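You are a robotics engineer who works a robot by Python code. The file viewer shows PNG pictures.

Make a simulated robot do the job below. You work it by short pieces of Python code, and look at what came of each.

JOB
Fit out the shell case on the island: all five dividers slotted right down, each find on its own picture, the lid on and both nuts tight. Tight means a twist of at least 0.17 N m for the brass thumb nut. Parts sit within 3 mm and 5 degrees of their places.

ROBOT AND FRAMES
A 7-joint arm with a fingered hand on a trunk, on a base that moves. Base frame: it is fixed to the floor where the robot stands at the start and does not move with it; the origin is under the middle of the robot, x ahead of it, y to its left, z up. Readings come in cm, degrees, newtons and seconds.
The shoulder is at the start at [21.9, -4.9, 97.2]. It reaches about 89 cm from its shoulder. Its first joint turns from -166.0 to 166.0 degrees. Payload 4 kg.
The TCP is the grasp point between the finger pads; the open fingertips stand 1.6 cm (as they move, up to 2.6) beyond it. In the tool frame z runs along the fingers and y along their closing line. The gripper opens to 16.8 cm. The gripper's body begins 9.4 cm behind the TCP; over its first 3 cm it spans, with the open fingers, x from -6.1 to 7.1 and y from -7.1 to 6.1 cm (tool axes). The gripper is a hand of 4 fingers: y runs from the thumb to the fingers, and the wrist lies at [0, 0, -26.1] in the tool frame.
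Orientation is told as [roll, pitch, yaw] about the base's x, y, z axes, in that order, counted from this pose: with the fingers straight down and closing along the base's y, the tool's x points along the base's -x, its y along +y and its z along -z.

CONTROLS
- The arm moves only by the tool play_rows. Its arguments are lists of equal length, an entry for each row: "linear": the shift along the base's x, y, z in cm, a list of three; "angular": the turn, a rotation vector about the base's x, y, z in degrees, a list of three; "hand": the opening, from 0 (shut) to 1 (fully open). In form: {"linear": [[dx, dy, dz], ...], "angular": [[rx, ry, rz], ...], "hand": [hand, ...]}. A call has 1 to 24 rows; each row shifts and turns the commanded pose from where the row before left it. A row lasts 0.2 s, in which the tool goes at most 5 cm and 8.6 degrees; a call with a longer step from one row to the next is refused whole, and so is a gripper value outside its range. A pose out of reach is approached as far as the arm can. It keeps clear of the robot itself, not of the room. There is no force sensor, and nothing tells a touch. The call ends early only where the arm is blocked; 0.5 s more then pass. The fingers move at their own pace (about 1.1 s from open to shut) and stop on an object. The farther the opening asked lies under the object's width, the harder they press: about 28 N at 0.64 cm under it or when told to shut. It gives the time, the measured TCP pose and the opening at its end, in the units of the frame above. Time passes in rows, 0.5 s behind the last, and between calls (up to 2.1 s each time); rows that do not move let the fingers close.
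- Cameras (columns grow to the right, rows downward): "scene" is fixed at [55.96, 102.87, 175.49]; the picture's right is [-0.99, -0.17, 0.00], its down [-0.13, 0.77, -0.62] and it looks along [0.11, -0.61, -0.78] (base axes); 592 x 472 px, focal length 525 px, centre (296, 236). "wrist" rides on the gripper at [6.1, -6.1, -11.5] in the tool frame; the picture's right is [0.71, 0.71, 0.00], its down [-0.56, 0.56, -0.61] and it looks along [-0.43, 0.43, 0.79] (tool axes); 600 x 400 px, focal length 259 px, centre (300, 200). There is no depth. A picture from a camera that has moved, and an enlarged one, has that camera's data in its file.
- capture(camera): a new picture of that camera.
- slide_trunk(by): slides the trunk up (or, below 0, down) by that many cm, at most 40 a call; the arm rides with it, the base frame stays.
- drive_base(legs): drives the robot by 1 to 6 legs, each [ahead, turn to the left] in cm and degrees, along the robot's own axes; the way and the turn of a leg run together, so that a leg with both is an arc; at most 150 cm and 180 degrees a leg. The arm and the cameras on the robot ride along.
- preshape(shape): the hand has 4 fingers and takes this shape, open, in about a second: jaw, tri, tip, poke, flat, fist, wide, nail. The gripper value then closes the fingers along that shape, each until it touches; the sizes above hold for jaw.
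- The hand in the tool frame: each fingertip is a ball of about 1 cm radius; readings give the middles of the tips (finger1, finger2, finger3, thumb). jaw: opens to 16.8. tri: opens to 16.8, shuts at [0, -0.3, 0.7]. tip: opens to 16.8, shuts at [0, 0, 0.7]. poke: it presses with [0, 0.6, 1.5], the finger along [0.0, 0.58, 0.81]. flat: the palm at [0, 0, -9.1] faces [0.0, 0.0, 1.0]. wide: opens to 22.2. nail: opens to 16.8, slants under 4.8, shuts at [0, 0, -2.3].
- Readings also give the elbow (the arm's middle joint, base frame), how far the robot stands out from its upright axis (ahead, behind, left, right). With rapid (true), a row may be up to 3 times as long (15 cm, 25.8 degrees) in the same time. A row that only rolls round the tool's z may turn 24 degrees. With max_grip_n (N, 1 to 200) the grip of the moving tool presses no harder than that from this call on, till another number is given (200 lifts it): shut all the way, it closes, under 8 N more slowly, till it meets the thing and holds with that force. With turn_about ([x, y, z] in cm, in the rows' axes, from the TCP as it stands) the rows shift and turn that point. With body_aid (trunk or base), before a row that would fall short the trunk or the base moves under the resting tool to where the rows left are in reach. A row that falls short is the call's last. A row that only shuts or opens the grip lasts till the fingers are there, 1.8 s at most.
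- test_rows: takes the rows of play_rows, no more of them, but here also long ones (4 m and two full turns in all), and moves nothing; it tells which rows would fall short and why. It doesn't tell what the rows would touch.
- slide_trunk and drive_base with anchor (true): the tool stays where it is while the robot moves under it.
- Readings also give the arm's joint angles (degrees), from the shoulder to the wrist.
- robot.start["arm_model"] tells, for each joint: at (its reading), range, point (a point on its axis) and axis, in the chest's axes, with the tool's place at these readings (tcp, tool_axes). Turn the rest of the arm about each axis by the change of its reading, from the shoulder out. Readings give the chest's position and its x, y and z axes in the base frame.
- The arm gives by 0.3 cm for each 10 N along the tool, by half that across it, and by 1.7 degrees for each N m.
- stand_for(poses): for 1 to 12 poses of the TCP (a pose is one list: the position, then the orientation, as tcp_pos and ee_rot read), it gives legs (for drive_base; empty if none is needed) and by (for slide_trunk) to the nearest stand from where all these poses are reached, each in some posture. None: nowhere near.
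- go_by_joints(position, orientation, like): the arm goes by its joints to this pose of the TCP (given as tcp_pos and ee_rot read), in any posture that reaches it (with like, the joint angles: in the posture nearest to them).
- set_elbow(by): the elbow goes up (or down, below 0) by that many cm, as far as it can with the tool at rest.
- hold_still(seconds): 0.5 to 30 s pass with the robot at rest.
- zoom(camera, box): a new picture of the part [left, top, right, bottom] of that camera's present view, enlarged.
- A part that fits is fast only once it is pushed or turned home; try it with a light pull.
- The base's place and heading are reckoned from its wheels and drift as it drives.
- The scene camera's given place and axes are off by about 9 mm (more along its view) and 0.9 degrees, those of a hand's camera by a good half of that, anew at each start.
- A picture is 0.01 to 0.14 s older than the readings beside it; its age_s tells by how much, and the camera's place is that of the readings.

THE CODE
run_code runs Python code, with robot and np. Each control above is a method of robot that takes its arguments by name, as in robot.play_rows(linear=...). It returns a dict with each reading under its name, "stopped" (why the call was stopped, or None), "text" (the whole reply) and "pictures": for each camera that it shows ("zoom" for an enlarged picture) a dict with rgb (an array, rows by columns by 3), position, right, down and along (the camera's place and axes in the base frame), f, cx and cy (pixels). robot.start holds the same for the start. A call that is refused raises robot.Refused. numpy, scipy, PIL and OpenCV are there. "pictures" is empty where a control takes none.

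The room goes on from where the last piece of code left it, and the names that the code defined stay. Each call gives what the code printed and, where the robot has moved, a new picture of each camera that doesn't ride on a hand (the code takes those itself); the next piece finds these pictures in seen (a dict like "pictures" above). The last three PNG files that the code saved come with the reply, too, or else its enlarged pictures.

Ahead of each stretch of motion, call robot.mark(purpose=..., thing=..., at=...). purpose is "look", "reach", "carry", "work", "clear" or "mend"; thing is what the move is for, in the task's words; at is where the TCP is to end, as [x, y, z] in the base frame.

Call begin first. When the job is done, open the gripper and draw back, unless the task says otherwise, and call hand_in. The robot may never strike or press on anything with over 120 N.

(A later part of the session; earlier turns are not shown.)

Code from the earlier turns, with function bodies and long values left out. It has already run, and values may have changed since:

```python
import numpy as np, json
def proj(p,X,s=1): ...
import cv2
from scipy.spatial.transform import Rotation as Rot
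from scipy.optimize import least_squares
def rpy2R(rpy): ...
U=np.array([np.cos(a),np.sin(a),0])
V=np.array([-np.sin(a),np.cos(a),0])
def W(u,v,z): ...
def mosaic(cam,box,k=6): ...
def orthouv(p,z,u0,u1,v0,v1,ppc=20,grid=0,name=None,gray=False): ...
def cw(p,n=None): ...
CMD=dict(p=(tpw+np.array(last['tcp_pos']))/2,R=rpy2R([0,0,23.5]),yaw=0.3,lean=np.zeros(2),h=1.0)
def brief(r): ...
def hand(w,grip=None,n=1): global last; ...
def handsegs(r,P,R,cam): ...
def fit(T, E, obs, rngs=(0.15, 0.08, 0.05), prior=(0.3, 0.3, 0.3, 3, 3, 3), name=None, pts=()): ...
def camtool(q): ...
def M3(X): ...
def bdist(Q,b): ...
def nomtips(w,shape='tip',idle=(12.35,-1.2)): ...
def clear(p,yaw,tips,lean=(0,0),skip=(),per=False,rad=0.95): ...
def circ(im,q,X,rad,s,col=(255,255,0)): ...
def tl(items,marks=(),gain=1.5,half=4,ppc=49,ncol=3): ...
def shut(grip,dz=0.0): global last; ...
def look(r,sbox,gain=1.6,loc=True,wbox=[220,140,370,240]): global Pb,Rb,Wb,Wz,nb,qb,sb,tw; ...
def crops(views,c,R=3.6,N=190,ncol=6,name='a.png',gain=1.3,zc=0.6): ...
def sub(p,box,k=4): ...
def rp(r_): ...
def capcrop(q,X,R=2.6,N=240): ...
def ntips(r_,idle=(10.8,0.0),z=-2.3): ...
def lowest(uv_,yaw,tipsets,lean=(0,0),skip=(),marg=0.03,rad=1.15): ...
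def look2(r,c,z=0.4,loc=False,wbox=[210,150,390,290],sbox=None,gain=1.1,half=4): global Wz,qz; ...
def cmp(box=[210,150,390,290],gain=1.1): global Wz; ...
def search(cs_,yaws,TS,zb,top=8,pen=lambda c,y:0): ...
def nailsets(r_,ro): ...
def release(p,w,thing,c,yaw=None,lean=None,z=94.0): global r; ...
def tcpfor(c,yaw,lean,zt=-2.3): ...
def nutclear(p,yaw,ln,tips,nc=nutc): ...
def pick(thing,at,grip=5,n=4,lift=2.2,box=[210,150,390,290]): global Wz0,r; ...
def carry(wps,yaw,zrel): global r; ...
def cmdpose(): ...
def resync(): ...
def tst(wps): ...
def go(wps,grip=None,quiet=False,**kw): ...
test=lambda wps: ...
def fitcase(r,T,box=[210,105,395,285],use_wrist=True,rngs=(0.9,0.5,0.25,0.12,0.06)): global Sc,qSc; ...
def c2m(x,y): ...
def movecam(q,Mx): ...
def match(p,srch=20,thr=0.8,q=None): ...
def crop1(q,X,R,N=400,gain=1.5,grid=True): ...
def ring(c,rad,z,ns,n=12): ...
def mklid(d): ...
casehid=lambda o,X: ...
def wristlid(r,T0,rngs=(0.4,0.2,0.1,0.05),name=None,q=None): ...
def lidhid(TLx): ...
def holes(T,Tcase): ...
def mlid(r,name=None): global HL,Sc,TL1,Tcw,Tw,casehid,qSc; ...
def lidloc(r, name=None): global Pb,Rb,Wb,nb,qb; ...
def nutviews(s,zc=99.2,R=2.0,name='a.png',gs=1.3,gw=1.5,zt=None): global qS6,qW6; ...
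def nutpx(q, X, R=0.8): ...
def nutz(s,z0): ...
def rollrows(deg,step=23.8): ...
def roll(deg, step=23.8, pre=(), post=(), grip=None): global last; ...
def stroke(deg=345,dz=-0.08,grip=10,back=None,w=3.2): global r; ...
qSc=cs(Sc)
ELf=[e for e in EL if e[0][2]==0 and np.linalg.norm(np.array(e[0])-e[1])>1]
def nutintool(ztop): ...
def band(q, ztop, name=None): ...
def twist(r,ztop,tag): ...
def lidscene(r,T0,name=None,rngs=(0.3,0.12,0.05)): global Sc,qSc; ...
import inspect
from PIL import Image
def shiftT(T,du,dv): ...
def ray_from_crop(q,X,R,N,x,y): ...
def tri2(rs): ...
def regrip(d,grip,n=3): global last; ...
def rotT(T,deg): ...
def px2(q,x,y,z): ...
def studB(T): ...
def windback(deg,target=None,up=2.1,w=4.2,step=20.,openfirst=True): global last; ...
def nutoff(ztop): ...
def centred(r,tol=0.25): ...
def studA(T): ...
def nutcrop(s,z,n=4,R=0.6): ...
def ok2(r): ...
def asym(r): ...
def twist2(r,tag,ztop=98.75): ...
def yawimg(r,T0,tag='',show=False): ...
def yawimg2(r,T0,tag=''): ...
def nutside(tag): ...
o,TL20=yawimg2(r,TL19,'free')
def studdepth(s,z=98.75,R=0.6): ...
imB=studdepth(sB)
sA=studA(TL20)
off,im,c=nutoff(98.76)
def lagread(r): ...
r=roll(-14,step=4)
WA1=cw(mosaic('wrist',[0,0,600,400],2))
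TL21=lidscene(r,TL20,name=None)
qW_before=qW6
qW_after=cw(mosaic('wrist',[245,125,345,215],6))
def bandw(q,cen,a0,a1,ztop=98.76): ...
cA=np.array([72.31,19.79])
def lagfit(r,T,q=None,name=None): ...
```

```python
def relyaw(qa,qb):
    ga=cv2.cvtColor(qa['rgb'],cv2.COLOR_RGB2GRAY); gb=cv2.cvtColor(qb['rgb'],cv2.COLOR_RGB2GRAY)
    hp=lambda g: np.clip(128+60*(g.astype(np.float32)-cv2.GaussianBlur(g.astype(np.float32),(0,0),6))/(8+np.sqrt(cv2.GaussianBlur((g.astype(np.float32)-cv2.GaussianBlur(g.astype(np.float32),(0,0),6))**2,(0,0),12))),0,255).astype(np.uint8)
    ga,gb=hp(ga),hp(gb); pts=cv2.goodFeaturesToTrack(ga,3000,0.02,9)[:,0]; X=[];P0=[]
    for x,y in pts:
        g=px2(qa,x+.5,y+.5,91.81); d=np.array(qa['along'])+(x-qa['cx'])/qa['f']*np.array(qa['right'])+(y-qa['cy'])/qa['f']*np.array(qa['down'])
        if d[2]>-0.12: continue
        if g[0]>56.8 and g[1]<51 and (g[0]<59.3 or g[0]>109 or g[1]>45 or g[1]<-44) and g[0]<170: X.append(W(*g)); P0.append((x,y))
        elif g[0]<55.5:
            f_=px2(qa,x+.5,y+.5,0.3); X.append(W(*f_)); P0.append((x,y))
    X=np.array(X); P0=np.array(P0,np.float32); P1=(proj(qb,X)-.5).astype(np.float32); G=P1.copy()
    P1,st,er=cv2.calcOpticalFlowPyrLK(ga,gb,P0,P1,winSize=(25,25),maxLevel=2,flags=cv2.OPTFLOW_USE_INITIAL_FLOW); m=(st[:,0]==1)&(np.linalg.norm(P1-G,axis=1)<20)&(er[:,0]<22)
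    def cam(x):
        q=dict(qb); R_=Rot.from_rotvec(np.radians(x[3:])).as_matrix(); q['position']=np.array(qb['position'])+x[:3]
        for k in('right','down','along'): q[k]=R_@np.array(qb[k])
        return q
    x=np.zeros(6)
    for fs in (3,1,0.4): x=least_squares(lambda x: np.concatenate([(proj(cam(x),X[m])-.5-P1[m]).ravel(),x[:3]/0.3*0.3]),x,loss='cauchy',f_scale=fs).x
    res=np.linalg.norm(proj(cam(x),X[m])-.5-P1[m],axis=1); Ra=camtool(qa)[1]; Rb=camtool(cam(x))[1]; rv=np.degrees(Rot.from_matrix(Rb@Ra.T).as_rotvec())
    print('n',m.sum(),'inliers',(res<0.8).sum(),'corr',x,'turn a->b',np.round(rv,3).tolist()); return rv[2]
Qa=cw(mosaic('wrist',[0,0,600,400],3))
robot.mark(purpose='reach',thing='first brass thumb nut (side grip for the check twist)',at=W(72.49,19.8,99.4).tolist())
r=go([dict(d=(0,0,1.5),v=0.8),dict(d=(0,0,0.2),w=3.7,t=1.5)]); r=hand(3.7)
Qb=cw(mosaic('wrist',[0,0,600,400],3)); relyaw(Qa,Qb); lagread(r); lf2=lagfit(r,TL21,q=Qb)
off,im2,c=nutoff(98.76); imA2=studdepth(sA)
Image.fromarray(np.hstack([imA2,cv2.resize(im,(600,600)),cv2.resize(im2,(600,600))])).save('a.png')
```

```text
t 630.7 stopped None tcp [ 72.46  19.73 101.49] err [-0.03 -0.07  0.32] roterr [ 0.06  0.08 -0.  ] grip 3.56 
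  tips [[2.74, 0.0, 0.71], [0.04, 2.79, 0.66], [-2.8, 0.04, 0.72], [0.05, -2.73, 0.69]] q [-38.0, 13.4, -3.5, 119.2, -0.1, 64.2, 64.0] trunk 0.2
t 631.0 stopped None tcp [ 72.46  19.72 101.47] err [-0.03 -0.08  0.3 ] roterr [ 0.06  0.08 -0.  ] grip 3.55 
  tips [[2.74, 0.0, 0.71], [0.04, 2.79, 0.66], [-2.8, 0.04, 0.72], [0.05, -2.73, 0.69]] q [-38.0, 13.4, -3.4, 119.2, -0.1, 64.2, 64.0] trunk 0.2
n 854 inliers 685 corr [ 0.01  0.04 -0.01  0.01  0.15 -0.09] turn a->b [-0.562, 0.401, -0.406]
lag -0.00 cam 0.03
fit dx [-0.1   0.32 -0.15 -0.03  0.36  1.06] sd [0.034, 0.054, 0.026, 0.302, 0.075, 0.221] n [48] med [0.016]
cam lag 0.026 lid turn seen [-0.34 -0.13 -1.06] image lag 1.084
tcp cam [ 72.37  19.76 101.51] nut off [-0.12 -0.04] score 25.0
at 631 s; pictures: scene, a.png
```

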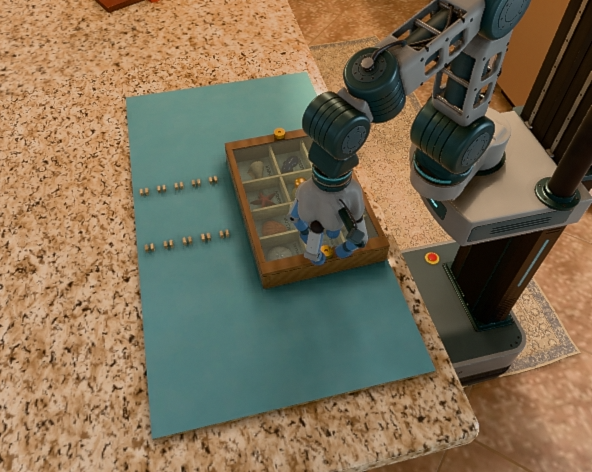

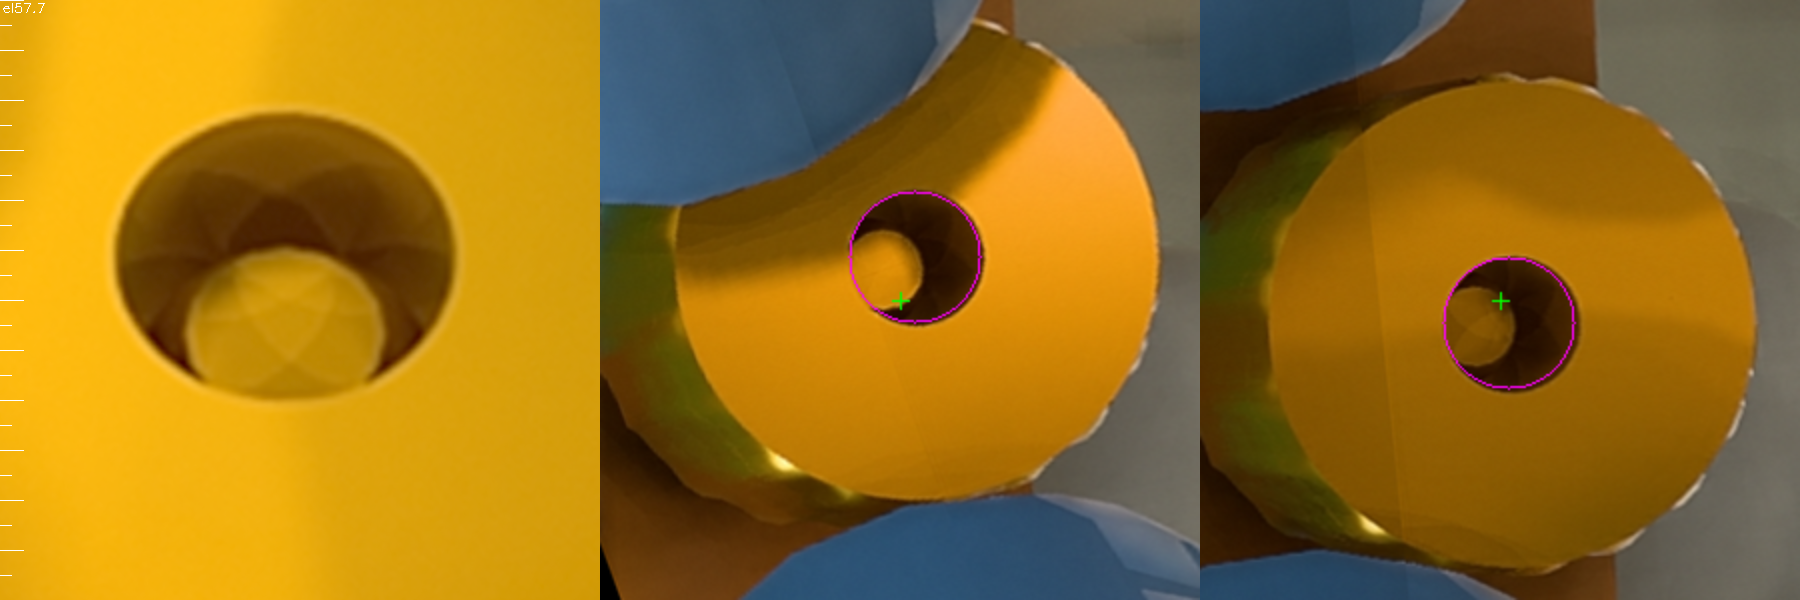

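```python
r=go([dict(d=(-0.10,-0.04,-0.9),yaw=-147,v=0.8),dict(d=(0,0,-0.95),v=0.5)])
off,im,c=nutoff(98.76); print(M3(CMD['p']))
if np.abs(off).max()<0.2 and 99.25<c[2]<99.58:
    r=hand(0,grip=7,n=4); ok=ok2(r)
    BANDS=[]; lag,off,e=twist2(r,'7N'); Image.open('a.png').save('b.png')
nutviews(sA,zc=98.6,gw=1.2)
```

```text
t 632.5 stopped None tcp [72.32 19.68 99.59] err [-0.07 -0.08  0.27] roterr [0.03 0.14 0.2 ] grip 3.55 
  tips [[2.74, 0.0, 0.71], [0.04, 2.79, 0.66], [-2.8, 0.04, 0.72], [0.05, -2.73, 0.69]] q [-40.6, 17.5, -1.6, 121.3, -0.2, 60.5, 80.4] trunk 0.2
tcp cam [72.31 19.85 99.46] nut off [0.01 0.03] score 25.0
[72.39 19.76 99.32]
t 634.4 stopped None tcp [72.33 19.69 99.57] err [-0.06 -0.07  0.25] roterr [0.03 0.14 0.3 ] grip 1.67 
  tips [[1.56, -0.02, 0.54], [0.03, 1.81, 0.63], [-1.73, 0.01, 0.6], [0.07, -1.71, 0.63]] q [-40.6, 17.4, -1.6, 121.3, -0.2, 60.4, 80.3] trunk 0.2
grip off [-0.08  0.05] ok False
7N lag 0.30 cam 0.44
tcp cam [72.18 19.76 99.53] nut off [-0.04 -0.06] score 24.7
asym [-0.08  0.05]
at 634 s; pictures: scene, b.png, a.png
```

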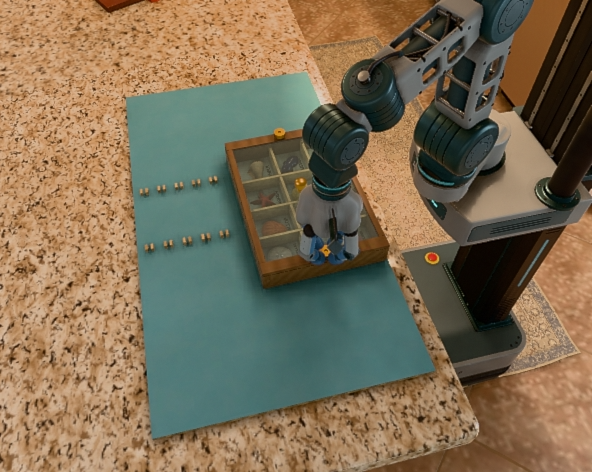

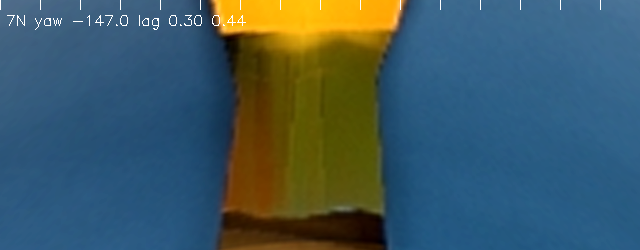

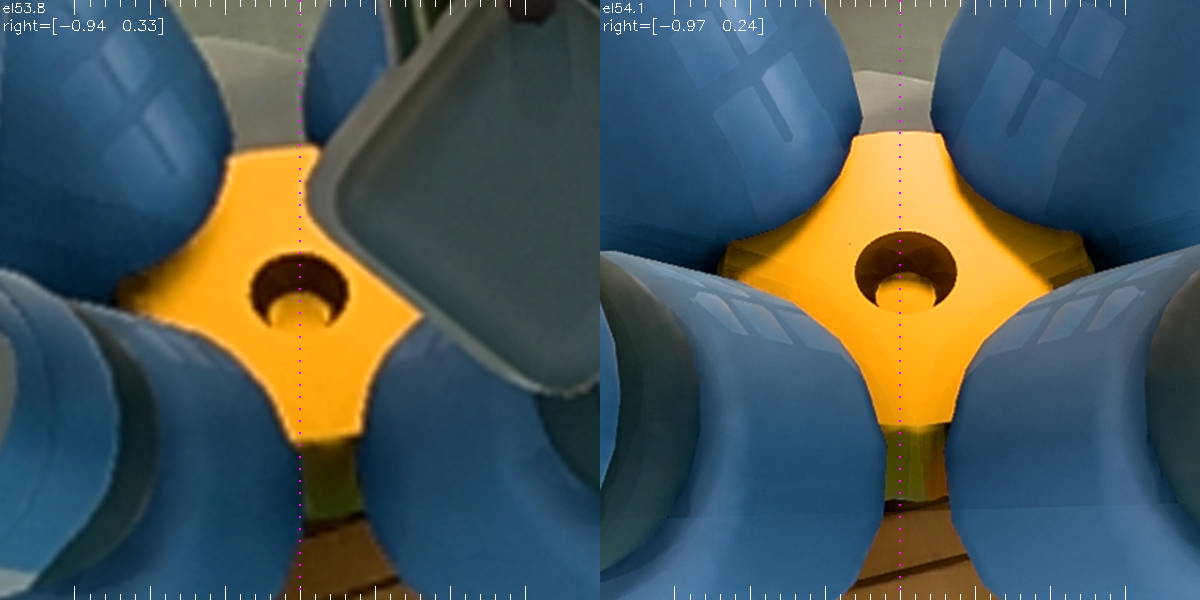

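```python
robot.mark(purpose='work',thing='first brass thumb nut (check twist)',at=W(72.39,19.76,99.13).tolist())
Q0=cw(mosaic('wrist',[0,0,600,400],3)); tot=0
for k,(g,pre) in enumerate(((12,[(-0.19,0)]),(16,[]))):
    r=roll(-5,step=2.6,pre=pre,grip=g); lag,off,e=twist2(r,'%dN'%g)
    Q1=cw(mosaic('wrist',[0,0,600,400],3)); tot+=relyaw(Q0,Q1)+5; Q0=Q1; print('added lag %.3f'%tot)
    if np.abs(e).max()>0.25 or np.abs(off).max()>0.28: break
im=np.vstack([np.clip((b/255.)**0.7*255,0,255).astype(np.uint8) for b in BANDS[-3:]]); Image.fromarray(im).save('b.png'); nutviews(sA,zc=98.6,gw=1.2)
```

```text
t 635.5 stopped None tcp [72.37 19.75 99.49] err [-0.02 -0.01  0.36] roterr [ 0.14 -0.04  0.5 ] grip 1.67 
  tips [[1.56, -0.02, 0.54], [0.03, 1.72, 0.61], [-1.7, 0.05, 0.59], [0.07, -1.71, 0.63]] q [-41.2, 18.6, -1.7, 121.5, -0.5, 60.1, 84.9] trunk 0.2
12N lag 0.50 cam 0.48
tcp cam [72.25 19.78 99.5 ] nut off [-0.03 -0.01] score 24.4
asym [-0.07  0.01]
n 307 inliers 171 corr [-0.06 -0.07 -0.02 -0.11 -0.    0.1 ] turn a->b [0.161, -0.018, -4.863]
added lag 0.137
t 636.3 stopped None tcp [72.25 19.67 99.37] err [-0.14 -0.09  0.24] roterr [0.05 0.13 0.1 ] grip 1.67 
  tips [[1.51, -0.06, 0.6], [-0.07, 1.54, 0.51], [-1.43, 0.03, 0.5], [-0.01, -1.69, 0.59]] q [-42.0, 19.7, -1.4, 121.3, -0.2, 60.2, 89.7] trunk 0.2
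16N lag 0.10 cam 0.08
tcp cam [72.28 19.67 99.39] nut off [-0.03  0.04] score 24.5
asym [ 0.04 -0.07]
n 365 inliers 198 corr [-0.05  0.02  0.07  0.09 -0.05 -0.04] turn a->b [-0.188, -0.041, -5.439]
added lag -0.302
at 636 s; pictures: scene, b.png, a.png
```

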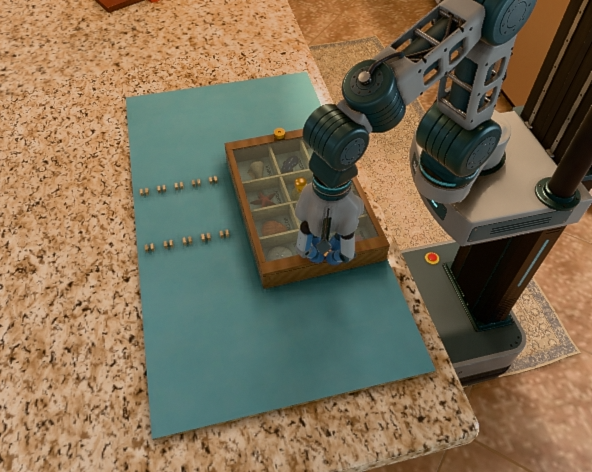

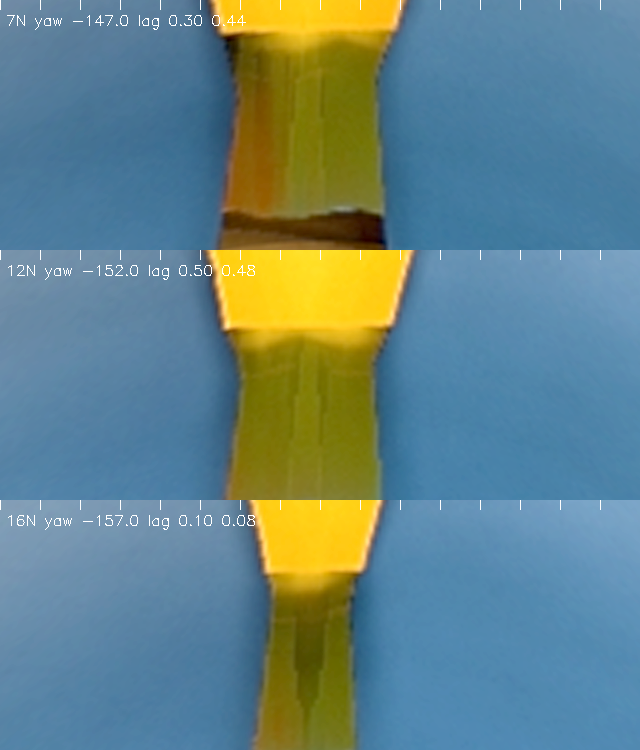

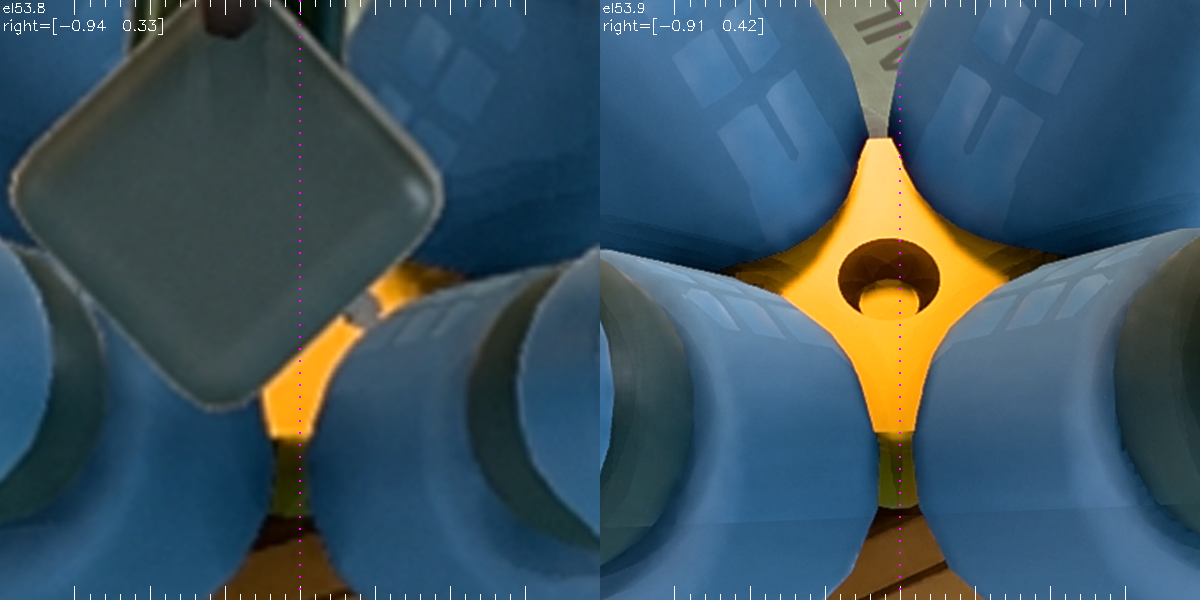

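```python
def band2(tag,ztop=98.76):
    acc=0
    for i in range(3):
        q=cw(dict(robot.zoom(camera='wrist',box=[250+i,150+i%2,340+i,210+i%2])['pictures']['zoom'])); P_,R_=camtool(q)
        if i==0: off,_,c=nutoff(ztop); cen=c[:2]+off
        a0=CMD['yaw']+225; th=np.radians(a0+np.arange(20,-20,-0.1)); zz=np.arange(-0.2,1.3,0.004); TH,ZZ=np.meshgrid(th,zz)
        X=(cen[0]+1.21*np.cos(TH))[...,None]*U+(cen[1]+1.21*np.sin(TH))[...,None]*V; X[...,2]=ztop-ZZ
        px=proj(q,X).astype(np.float32); acc=acc+cv2.remap(np.asarray(q['rgb']).astype(np.uint8),px[...,0]-.5,px[...,1]-.5,cv2.INTER_CUBIC).astype(np.float32)
    im=(np.clip(acc/3/255*1.6,0,1)**0.7*255).astype(np.uint8)
    for a in range(0,400,50): im[-12:,a]=255
    cv2.putText(im,'%s yaw %.0f'%(tag,CMD['yaw']),(5,20),0,0.55,(255,255,255),1); return im
B2=[band2('16N')]; Image.fromarray(np.hstack(B2)).save('a.png')
```

```text
tcp cam [72.28 19.67 99.39] nut off [-0.03  0.06] score 24.4
at 636 s; pictures: a.png
```

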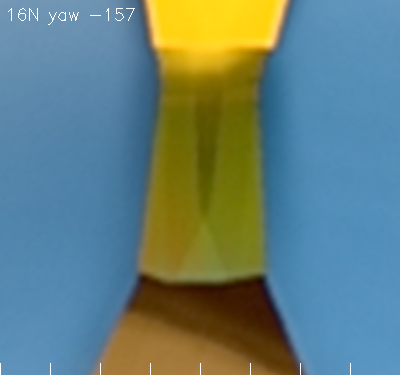

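```python
r=roll(-9,step=3.1); lagread(r); print(asym(r))
Q1=cw(mosaic('wrist',[0,0,600,400],3)); tot+=relyaw(Q0,Q1)+9; Q0=Q1; print('added lag %.3f'%tot)
B2.append(band2('16N')); Image.fromarray(np.hstack(B2)).save('a.png')
```

```text
t 637.5 stopped None tcp [72.31 19.61 99.48] err [-0.08 -0.15  0.35] roterr [ 0.02 -0.1   0.3 ] grip 1.75 
  tips [[1.51, -0.06, 0.6], [-0.07, 1.54, 0.51], [-1.56, 0.04, 0.53], [-0.05, -1.47, 0.52]] q [-43.2, 21.6, -1.1, 121.0, -0.2, 60.1, 97.7] trunk 0.2
lag 0.30 cam 0.44
[-0.03  0.04]
n 262 inliers 118 corr [ 0.04  0.01 -0.02 -0.15 -0.08 -0.02] turn a->b [0.039, -0.01, -8.657]
added lag 0.041
tcp cam [72.27 19.67 99.37] nut off [-0.03  0.01] score 25.0
at 637 s; pictures: scene, a.png
```

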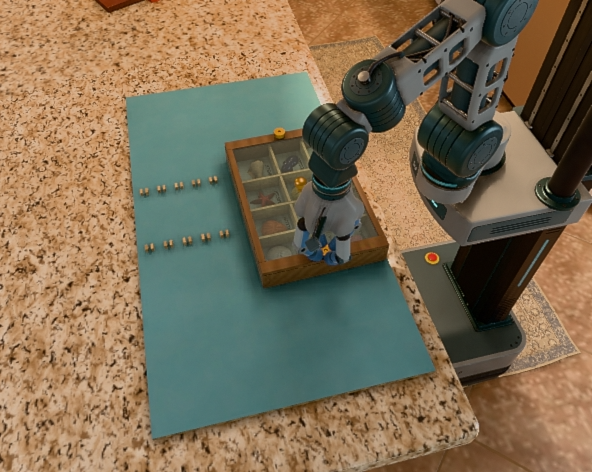

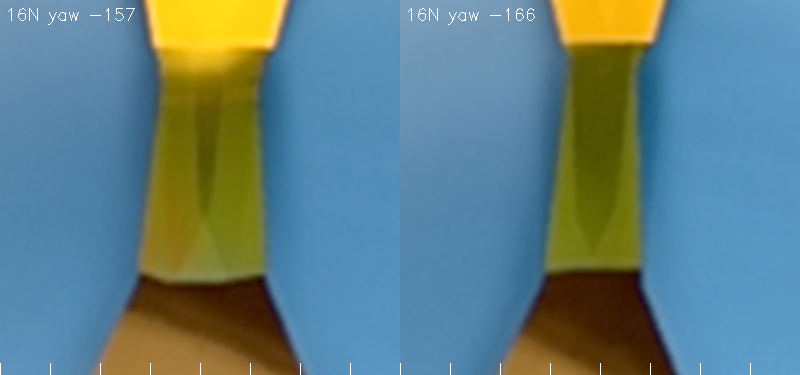

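```python
r=roll(-9,step=3.1,grip=20); lagread(r); print(asym(r))
Q1=cw(mosaic('wrist',[0,0,600,400],3)); tot+=relyaw(Q0,Q1)+9; Q0=Q1; print('added lag %.3f'%tot)
B2.append(band2('20N')); Image.fromarray(np.hstack(B2)).save('b.png'); nutviews(sA,zc=98.6,gw=1.2)
```

```text
t 638.6 stopped None tcp [72.36 19.62 99.47] err [-0.03 -0.14  0.34] roterr [0.1  0.01 1.2 ] grip 1.73 
  tips [[1.51, -0.06, 0.6], [-0.07, 1.54, 0.51], [-1.49, 0.03, 0.43], [-0.05, -1.47, 0.52]] q [-44.3, 23.3, -0.8, 120.7, -0.2, 60.1, 105.4] trunk 0.2
lag 1.20 cam 1.12
[0.01 0.04]
n 205 inliers 83 corr [ 0.08  0.05 -0.06  0.14  0.08  0.02] turn a->b [0.04, 0.014, -8.297]
added lag 0.744
tcp cam [72.21 19.64 99.43] nut off [-0.04 -0.06] score 25.0
at 639 s; pictures: scene, b.png, a.png
```

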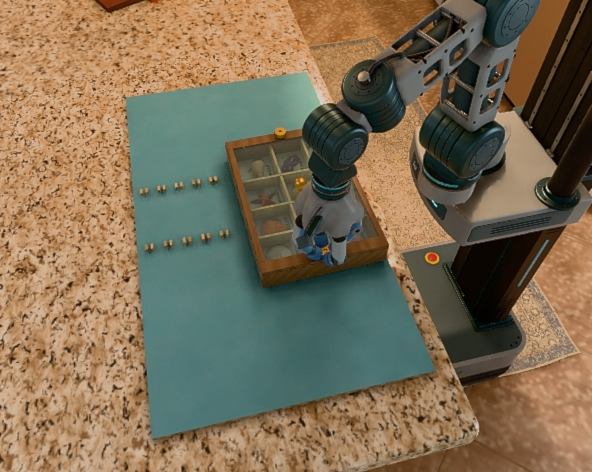

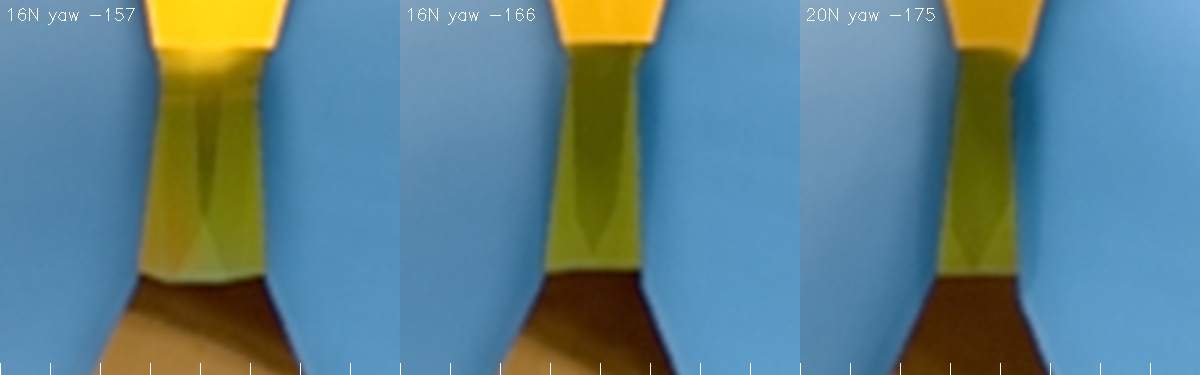

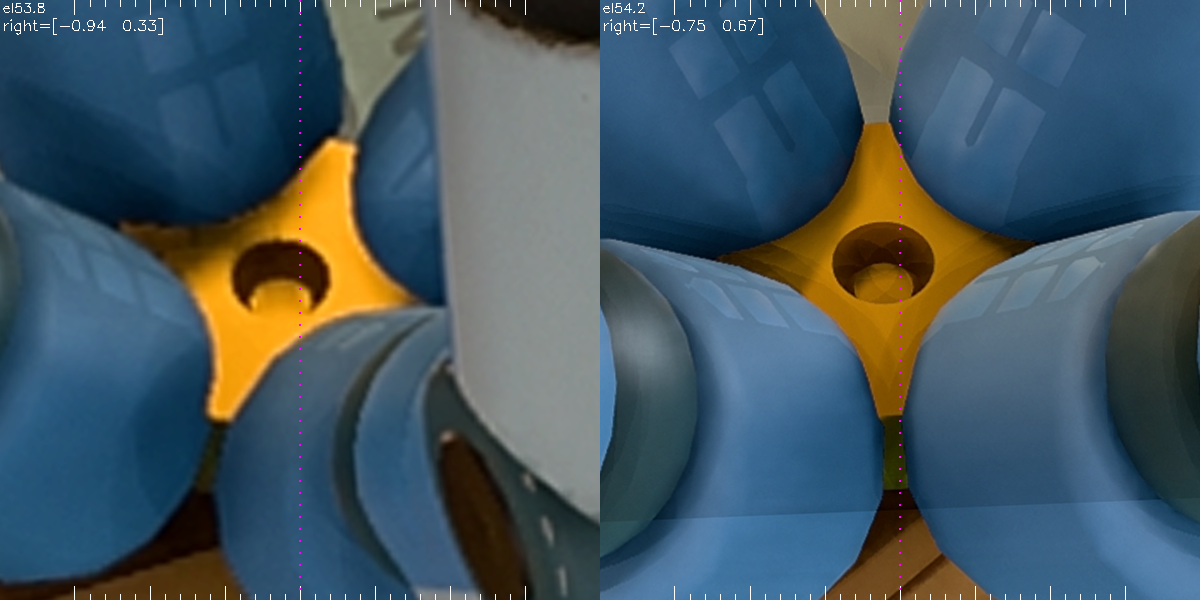

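```python
robot.mark(purpose='clear',thing='first brass thumb nut',at=W(72.39,19.76,101.3).tolist())
r=robot.play_rows(linear=[[0,0,0.12],[0,0,0]],angular=[[0,0,0]]*2,hand=[3.7/16.8]*2); CMD['p']=CMD['p']+[0,0,0.12]; CMD['h']=3.7/16.8; last=r; brief(r); lagread(r)
Q1=cw(mosaic('wrist',[0,0,600,400],3)); print('spring',relyaw(Q0,Q1))
TL22=lidscene(r,TL21,name=None); sA=studA(TL22); imA3=studdepth(sA)
Image.fromarray(np.hstack([imA3,imA2,imB])).save('a.png')
```

```text
t 639.4 stopped None tcp [72.4  19.69 99.57] err [ 0.01 -0.07  0.32] roterr [ 0.01 -0.1   0.3 ] grip 3.51 
  tips [[2.39, -0.05, 0.59], [0.06, 2.4, 0.63], [-2.39, -0.03, 0.62], [0.05, -2.53, 0.5]] q [-44.4, 23.5, -0.9, 120.5, -0.2, 60.3, 106.3] trunk 0.2
lag 0.30 cam 0.22
n 556 inliers 383 corr [-0.03  0.01 -0.03 -0.04  0.02 -0.07] turn a->b [-0.023, -0.038, -0.973]
spring -0.9731584211480014
fit dx [ 0.16  0.1  -0.    0.    0.    0.62] sd [0.006, 0.005, 0.003, 0.013, 0.01, 0.023] n [874] med [0.026]
pos [72.749, 3.327, 97.477] yaw 91.57 x-slope -0.13 y-slope 0.02
at 639 s; pictures: scene, a.png
```

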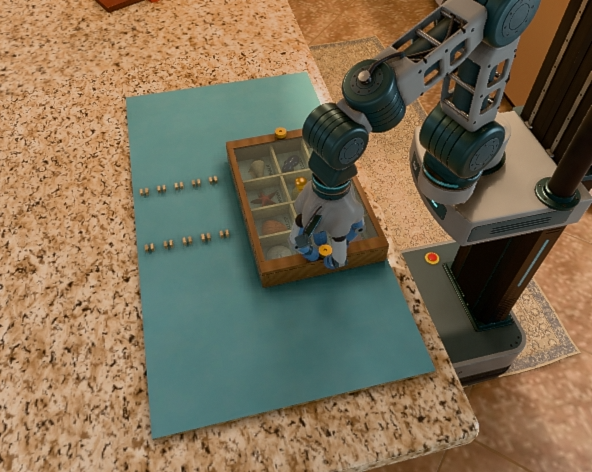

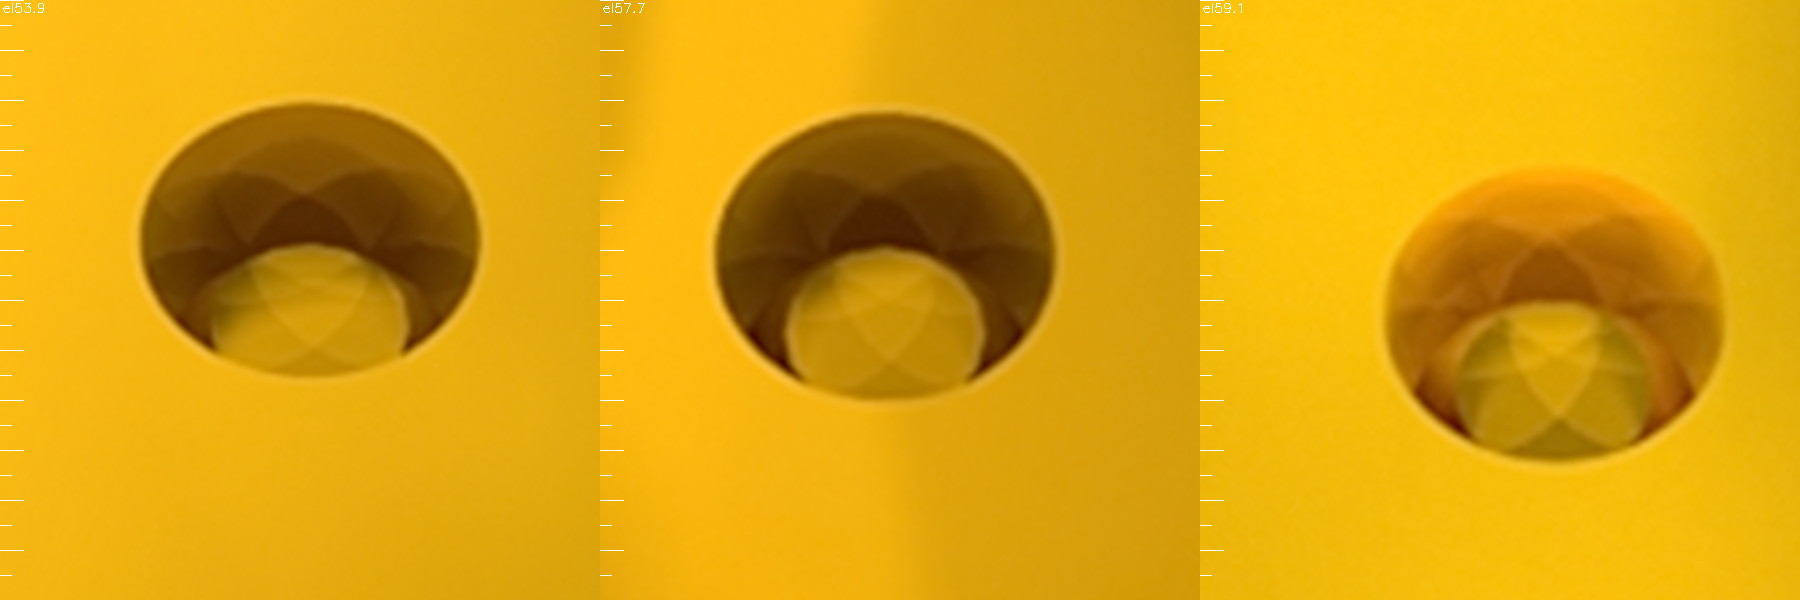

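```python
robot.mark(purpose='clear',thing='shell case',at=W(71,24,116).tolist())
r=go([dict(d=(0,0,3.0),v=1.5),dict(p=(71,24,116),yaw=-140,w=16.8,v=3.0)])
TL23=lidscene(r,TL22,name=None); print('from first place',np.hypot(*(M3(TL23[1])[:2]-[72.98,0.09])))
Wf=mosaic('wrist',[120,60,480,330],4); Image.fromarray(np.clip(Wf['rgb']*1.2,0,255).astype(np.uint8)).save('w.png')
qf=cw(Wf); Image.fromarray(np.clip(orthouv(qf,93.6,59,86,-16,23,ppc=36)*1.4,0,255).astype(np.uint8)).save('a.png')
Image.fromarray(np.clip(qSc['rgb']*1.3,0,255).astype(np.uint8)).save('s.png')
```

```text
t 641.5 stopped None tcp [ 71.01  23.63 116.36] err [ 0.01 -0.37  0.36] roterr [ 0.21 -0.09  0.3 ] grip 16.67 
  tips [[9.19, 0.04, 0.75], [0.07, 9.11, 0.66], [-9.21, -0.04, 0.71], [-0.01, -9.23, 0.71]] q [-41.9, 10.8, -3.8, 89.8, 3.4, 93.9, 77.8] trunk 0.2
fit dx [-0.    0.01 -0.    0.    0.    0.01] sd [0.005, 0.004, 0.003, 0.012, 0.009, 0.022] n [1135] med [0.022]
pos [72.741, 3.328, 97.477] yaw 91.56 x-slope -0.12 y-slope 0.01
from first place 3.247097325876864
at 641 s; pictures: scene, w.png, a.png, s.png
```

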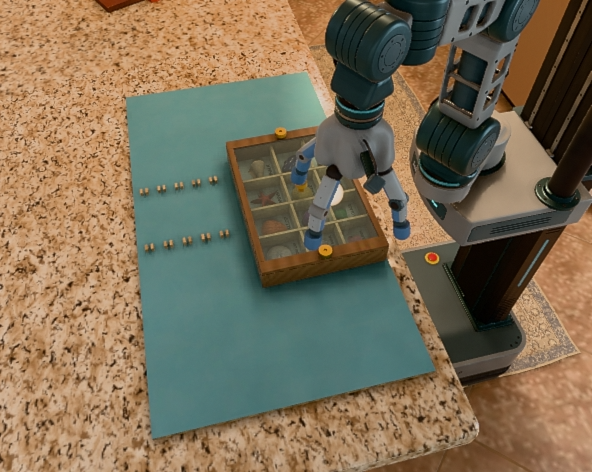

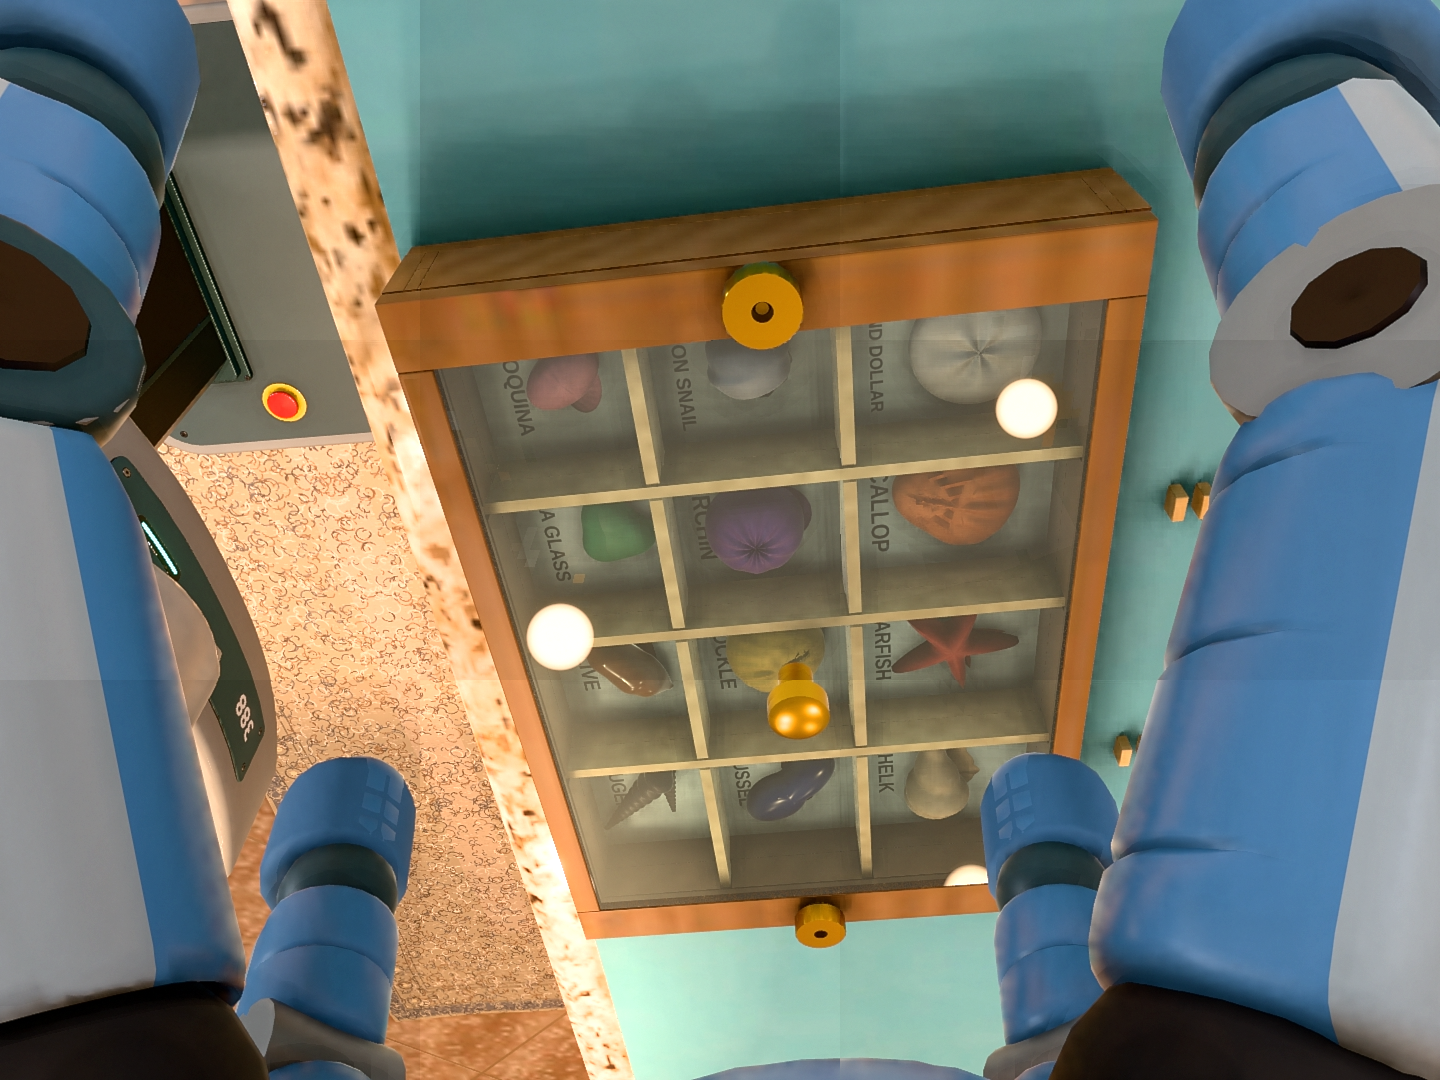

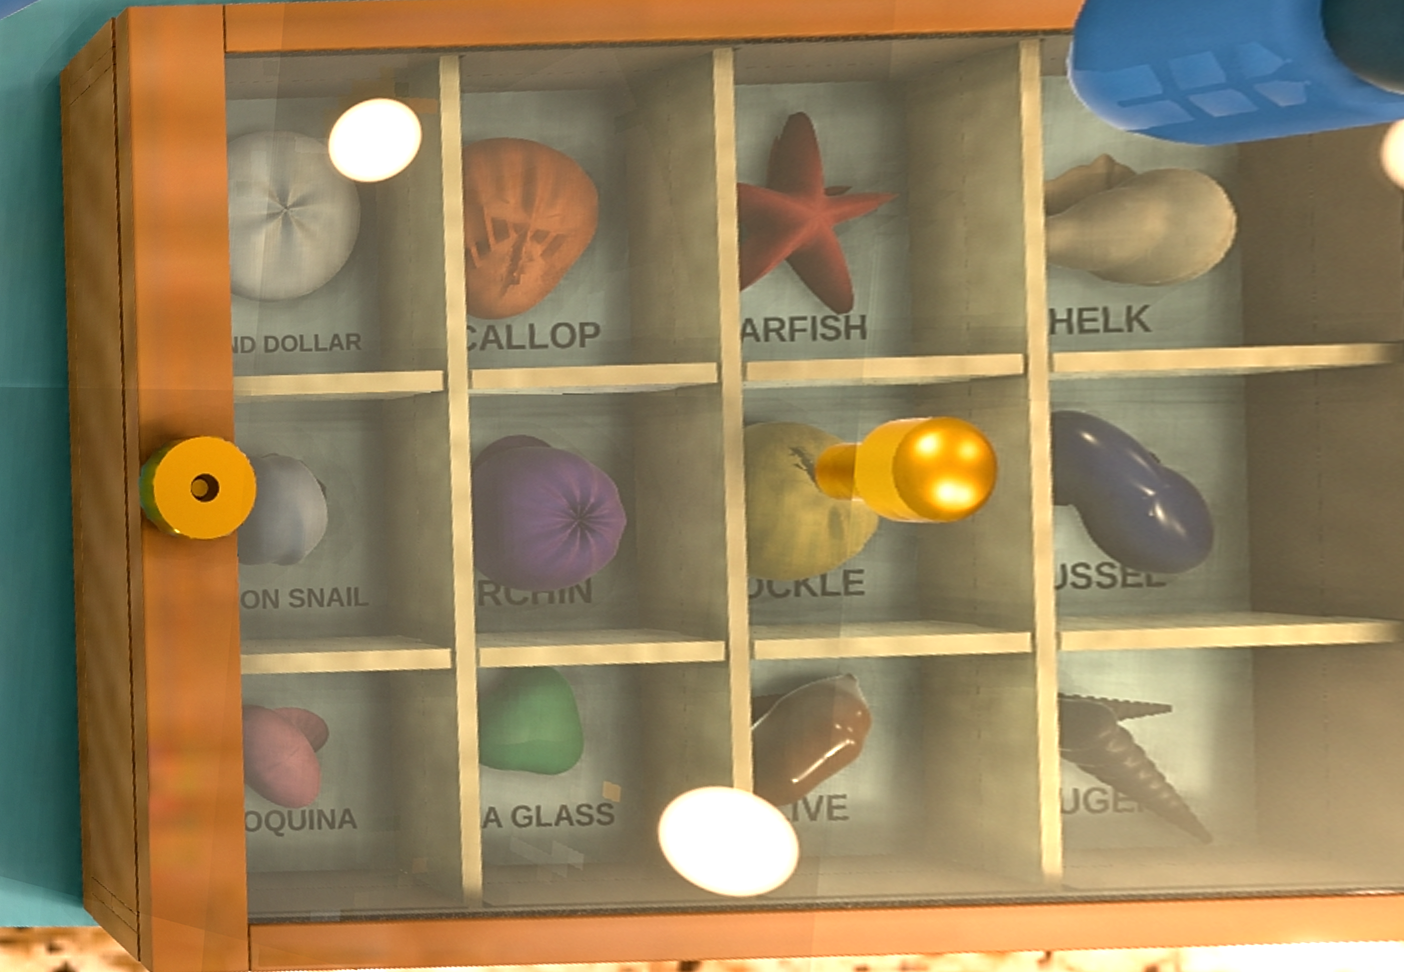

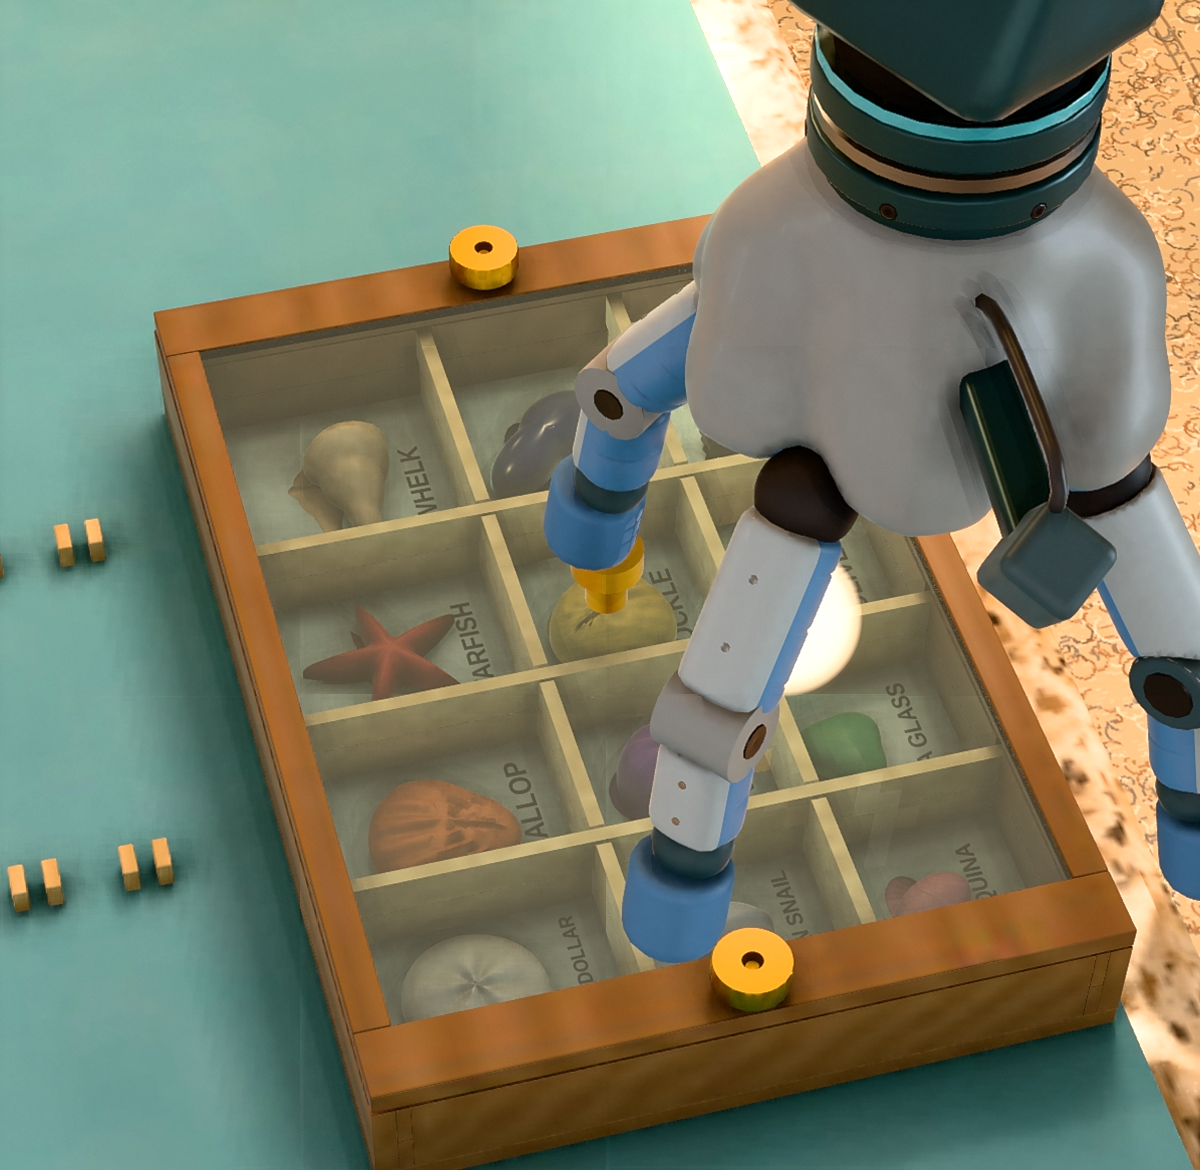

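Request:
hand_in()

```text
Handed in.
```

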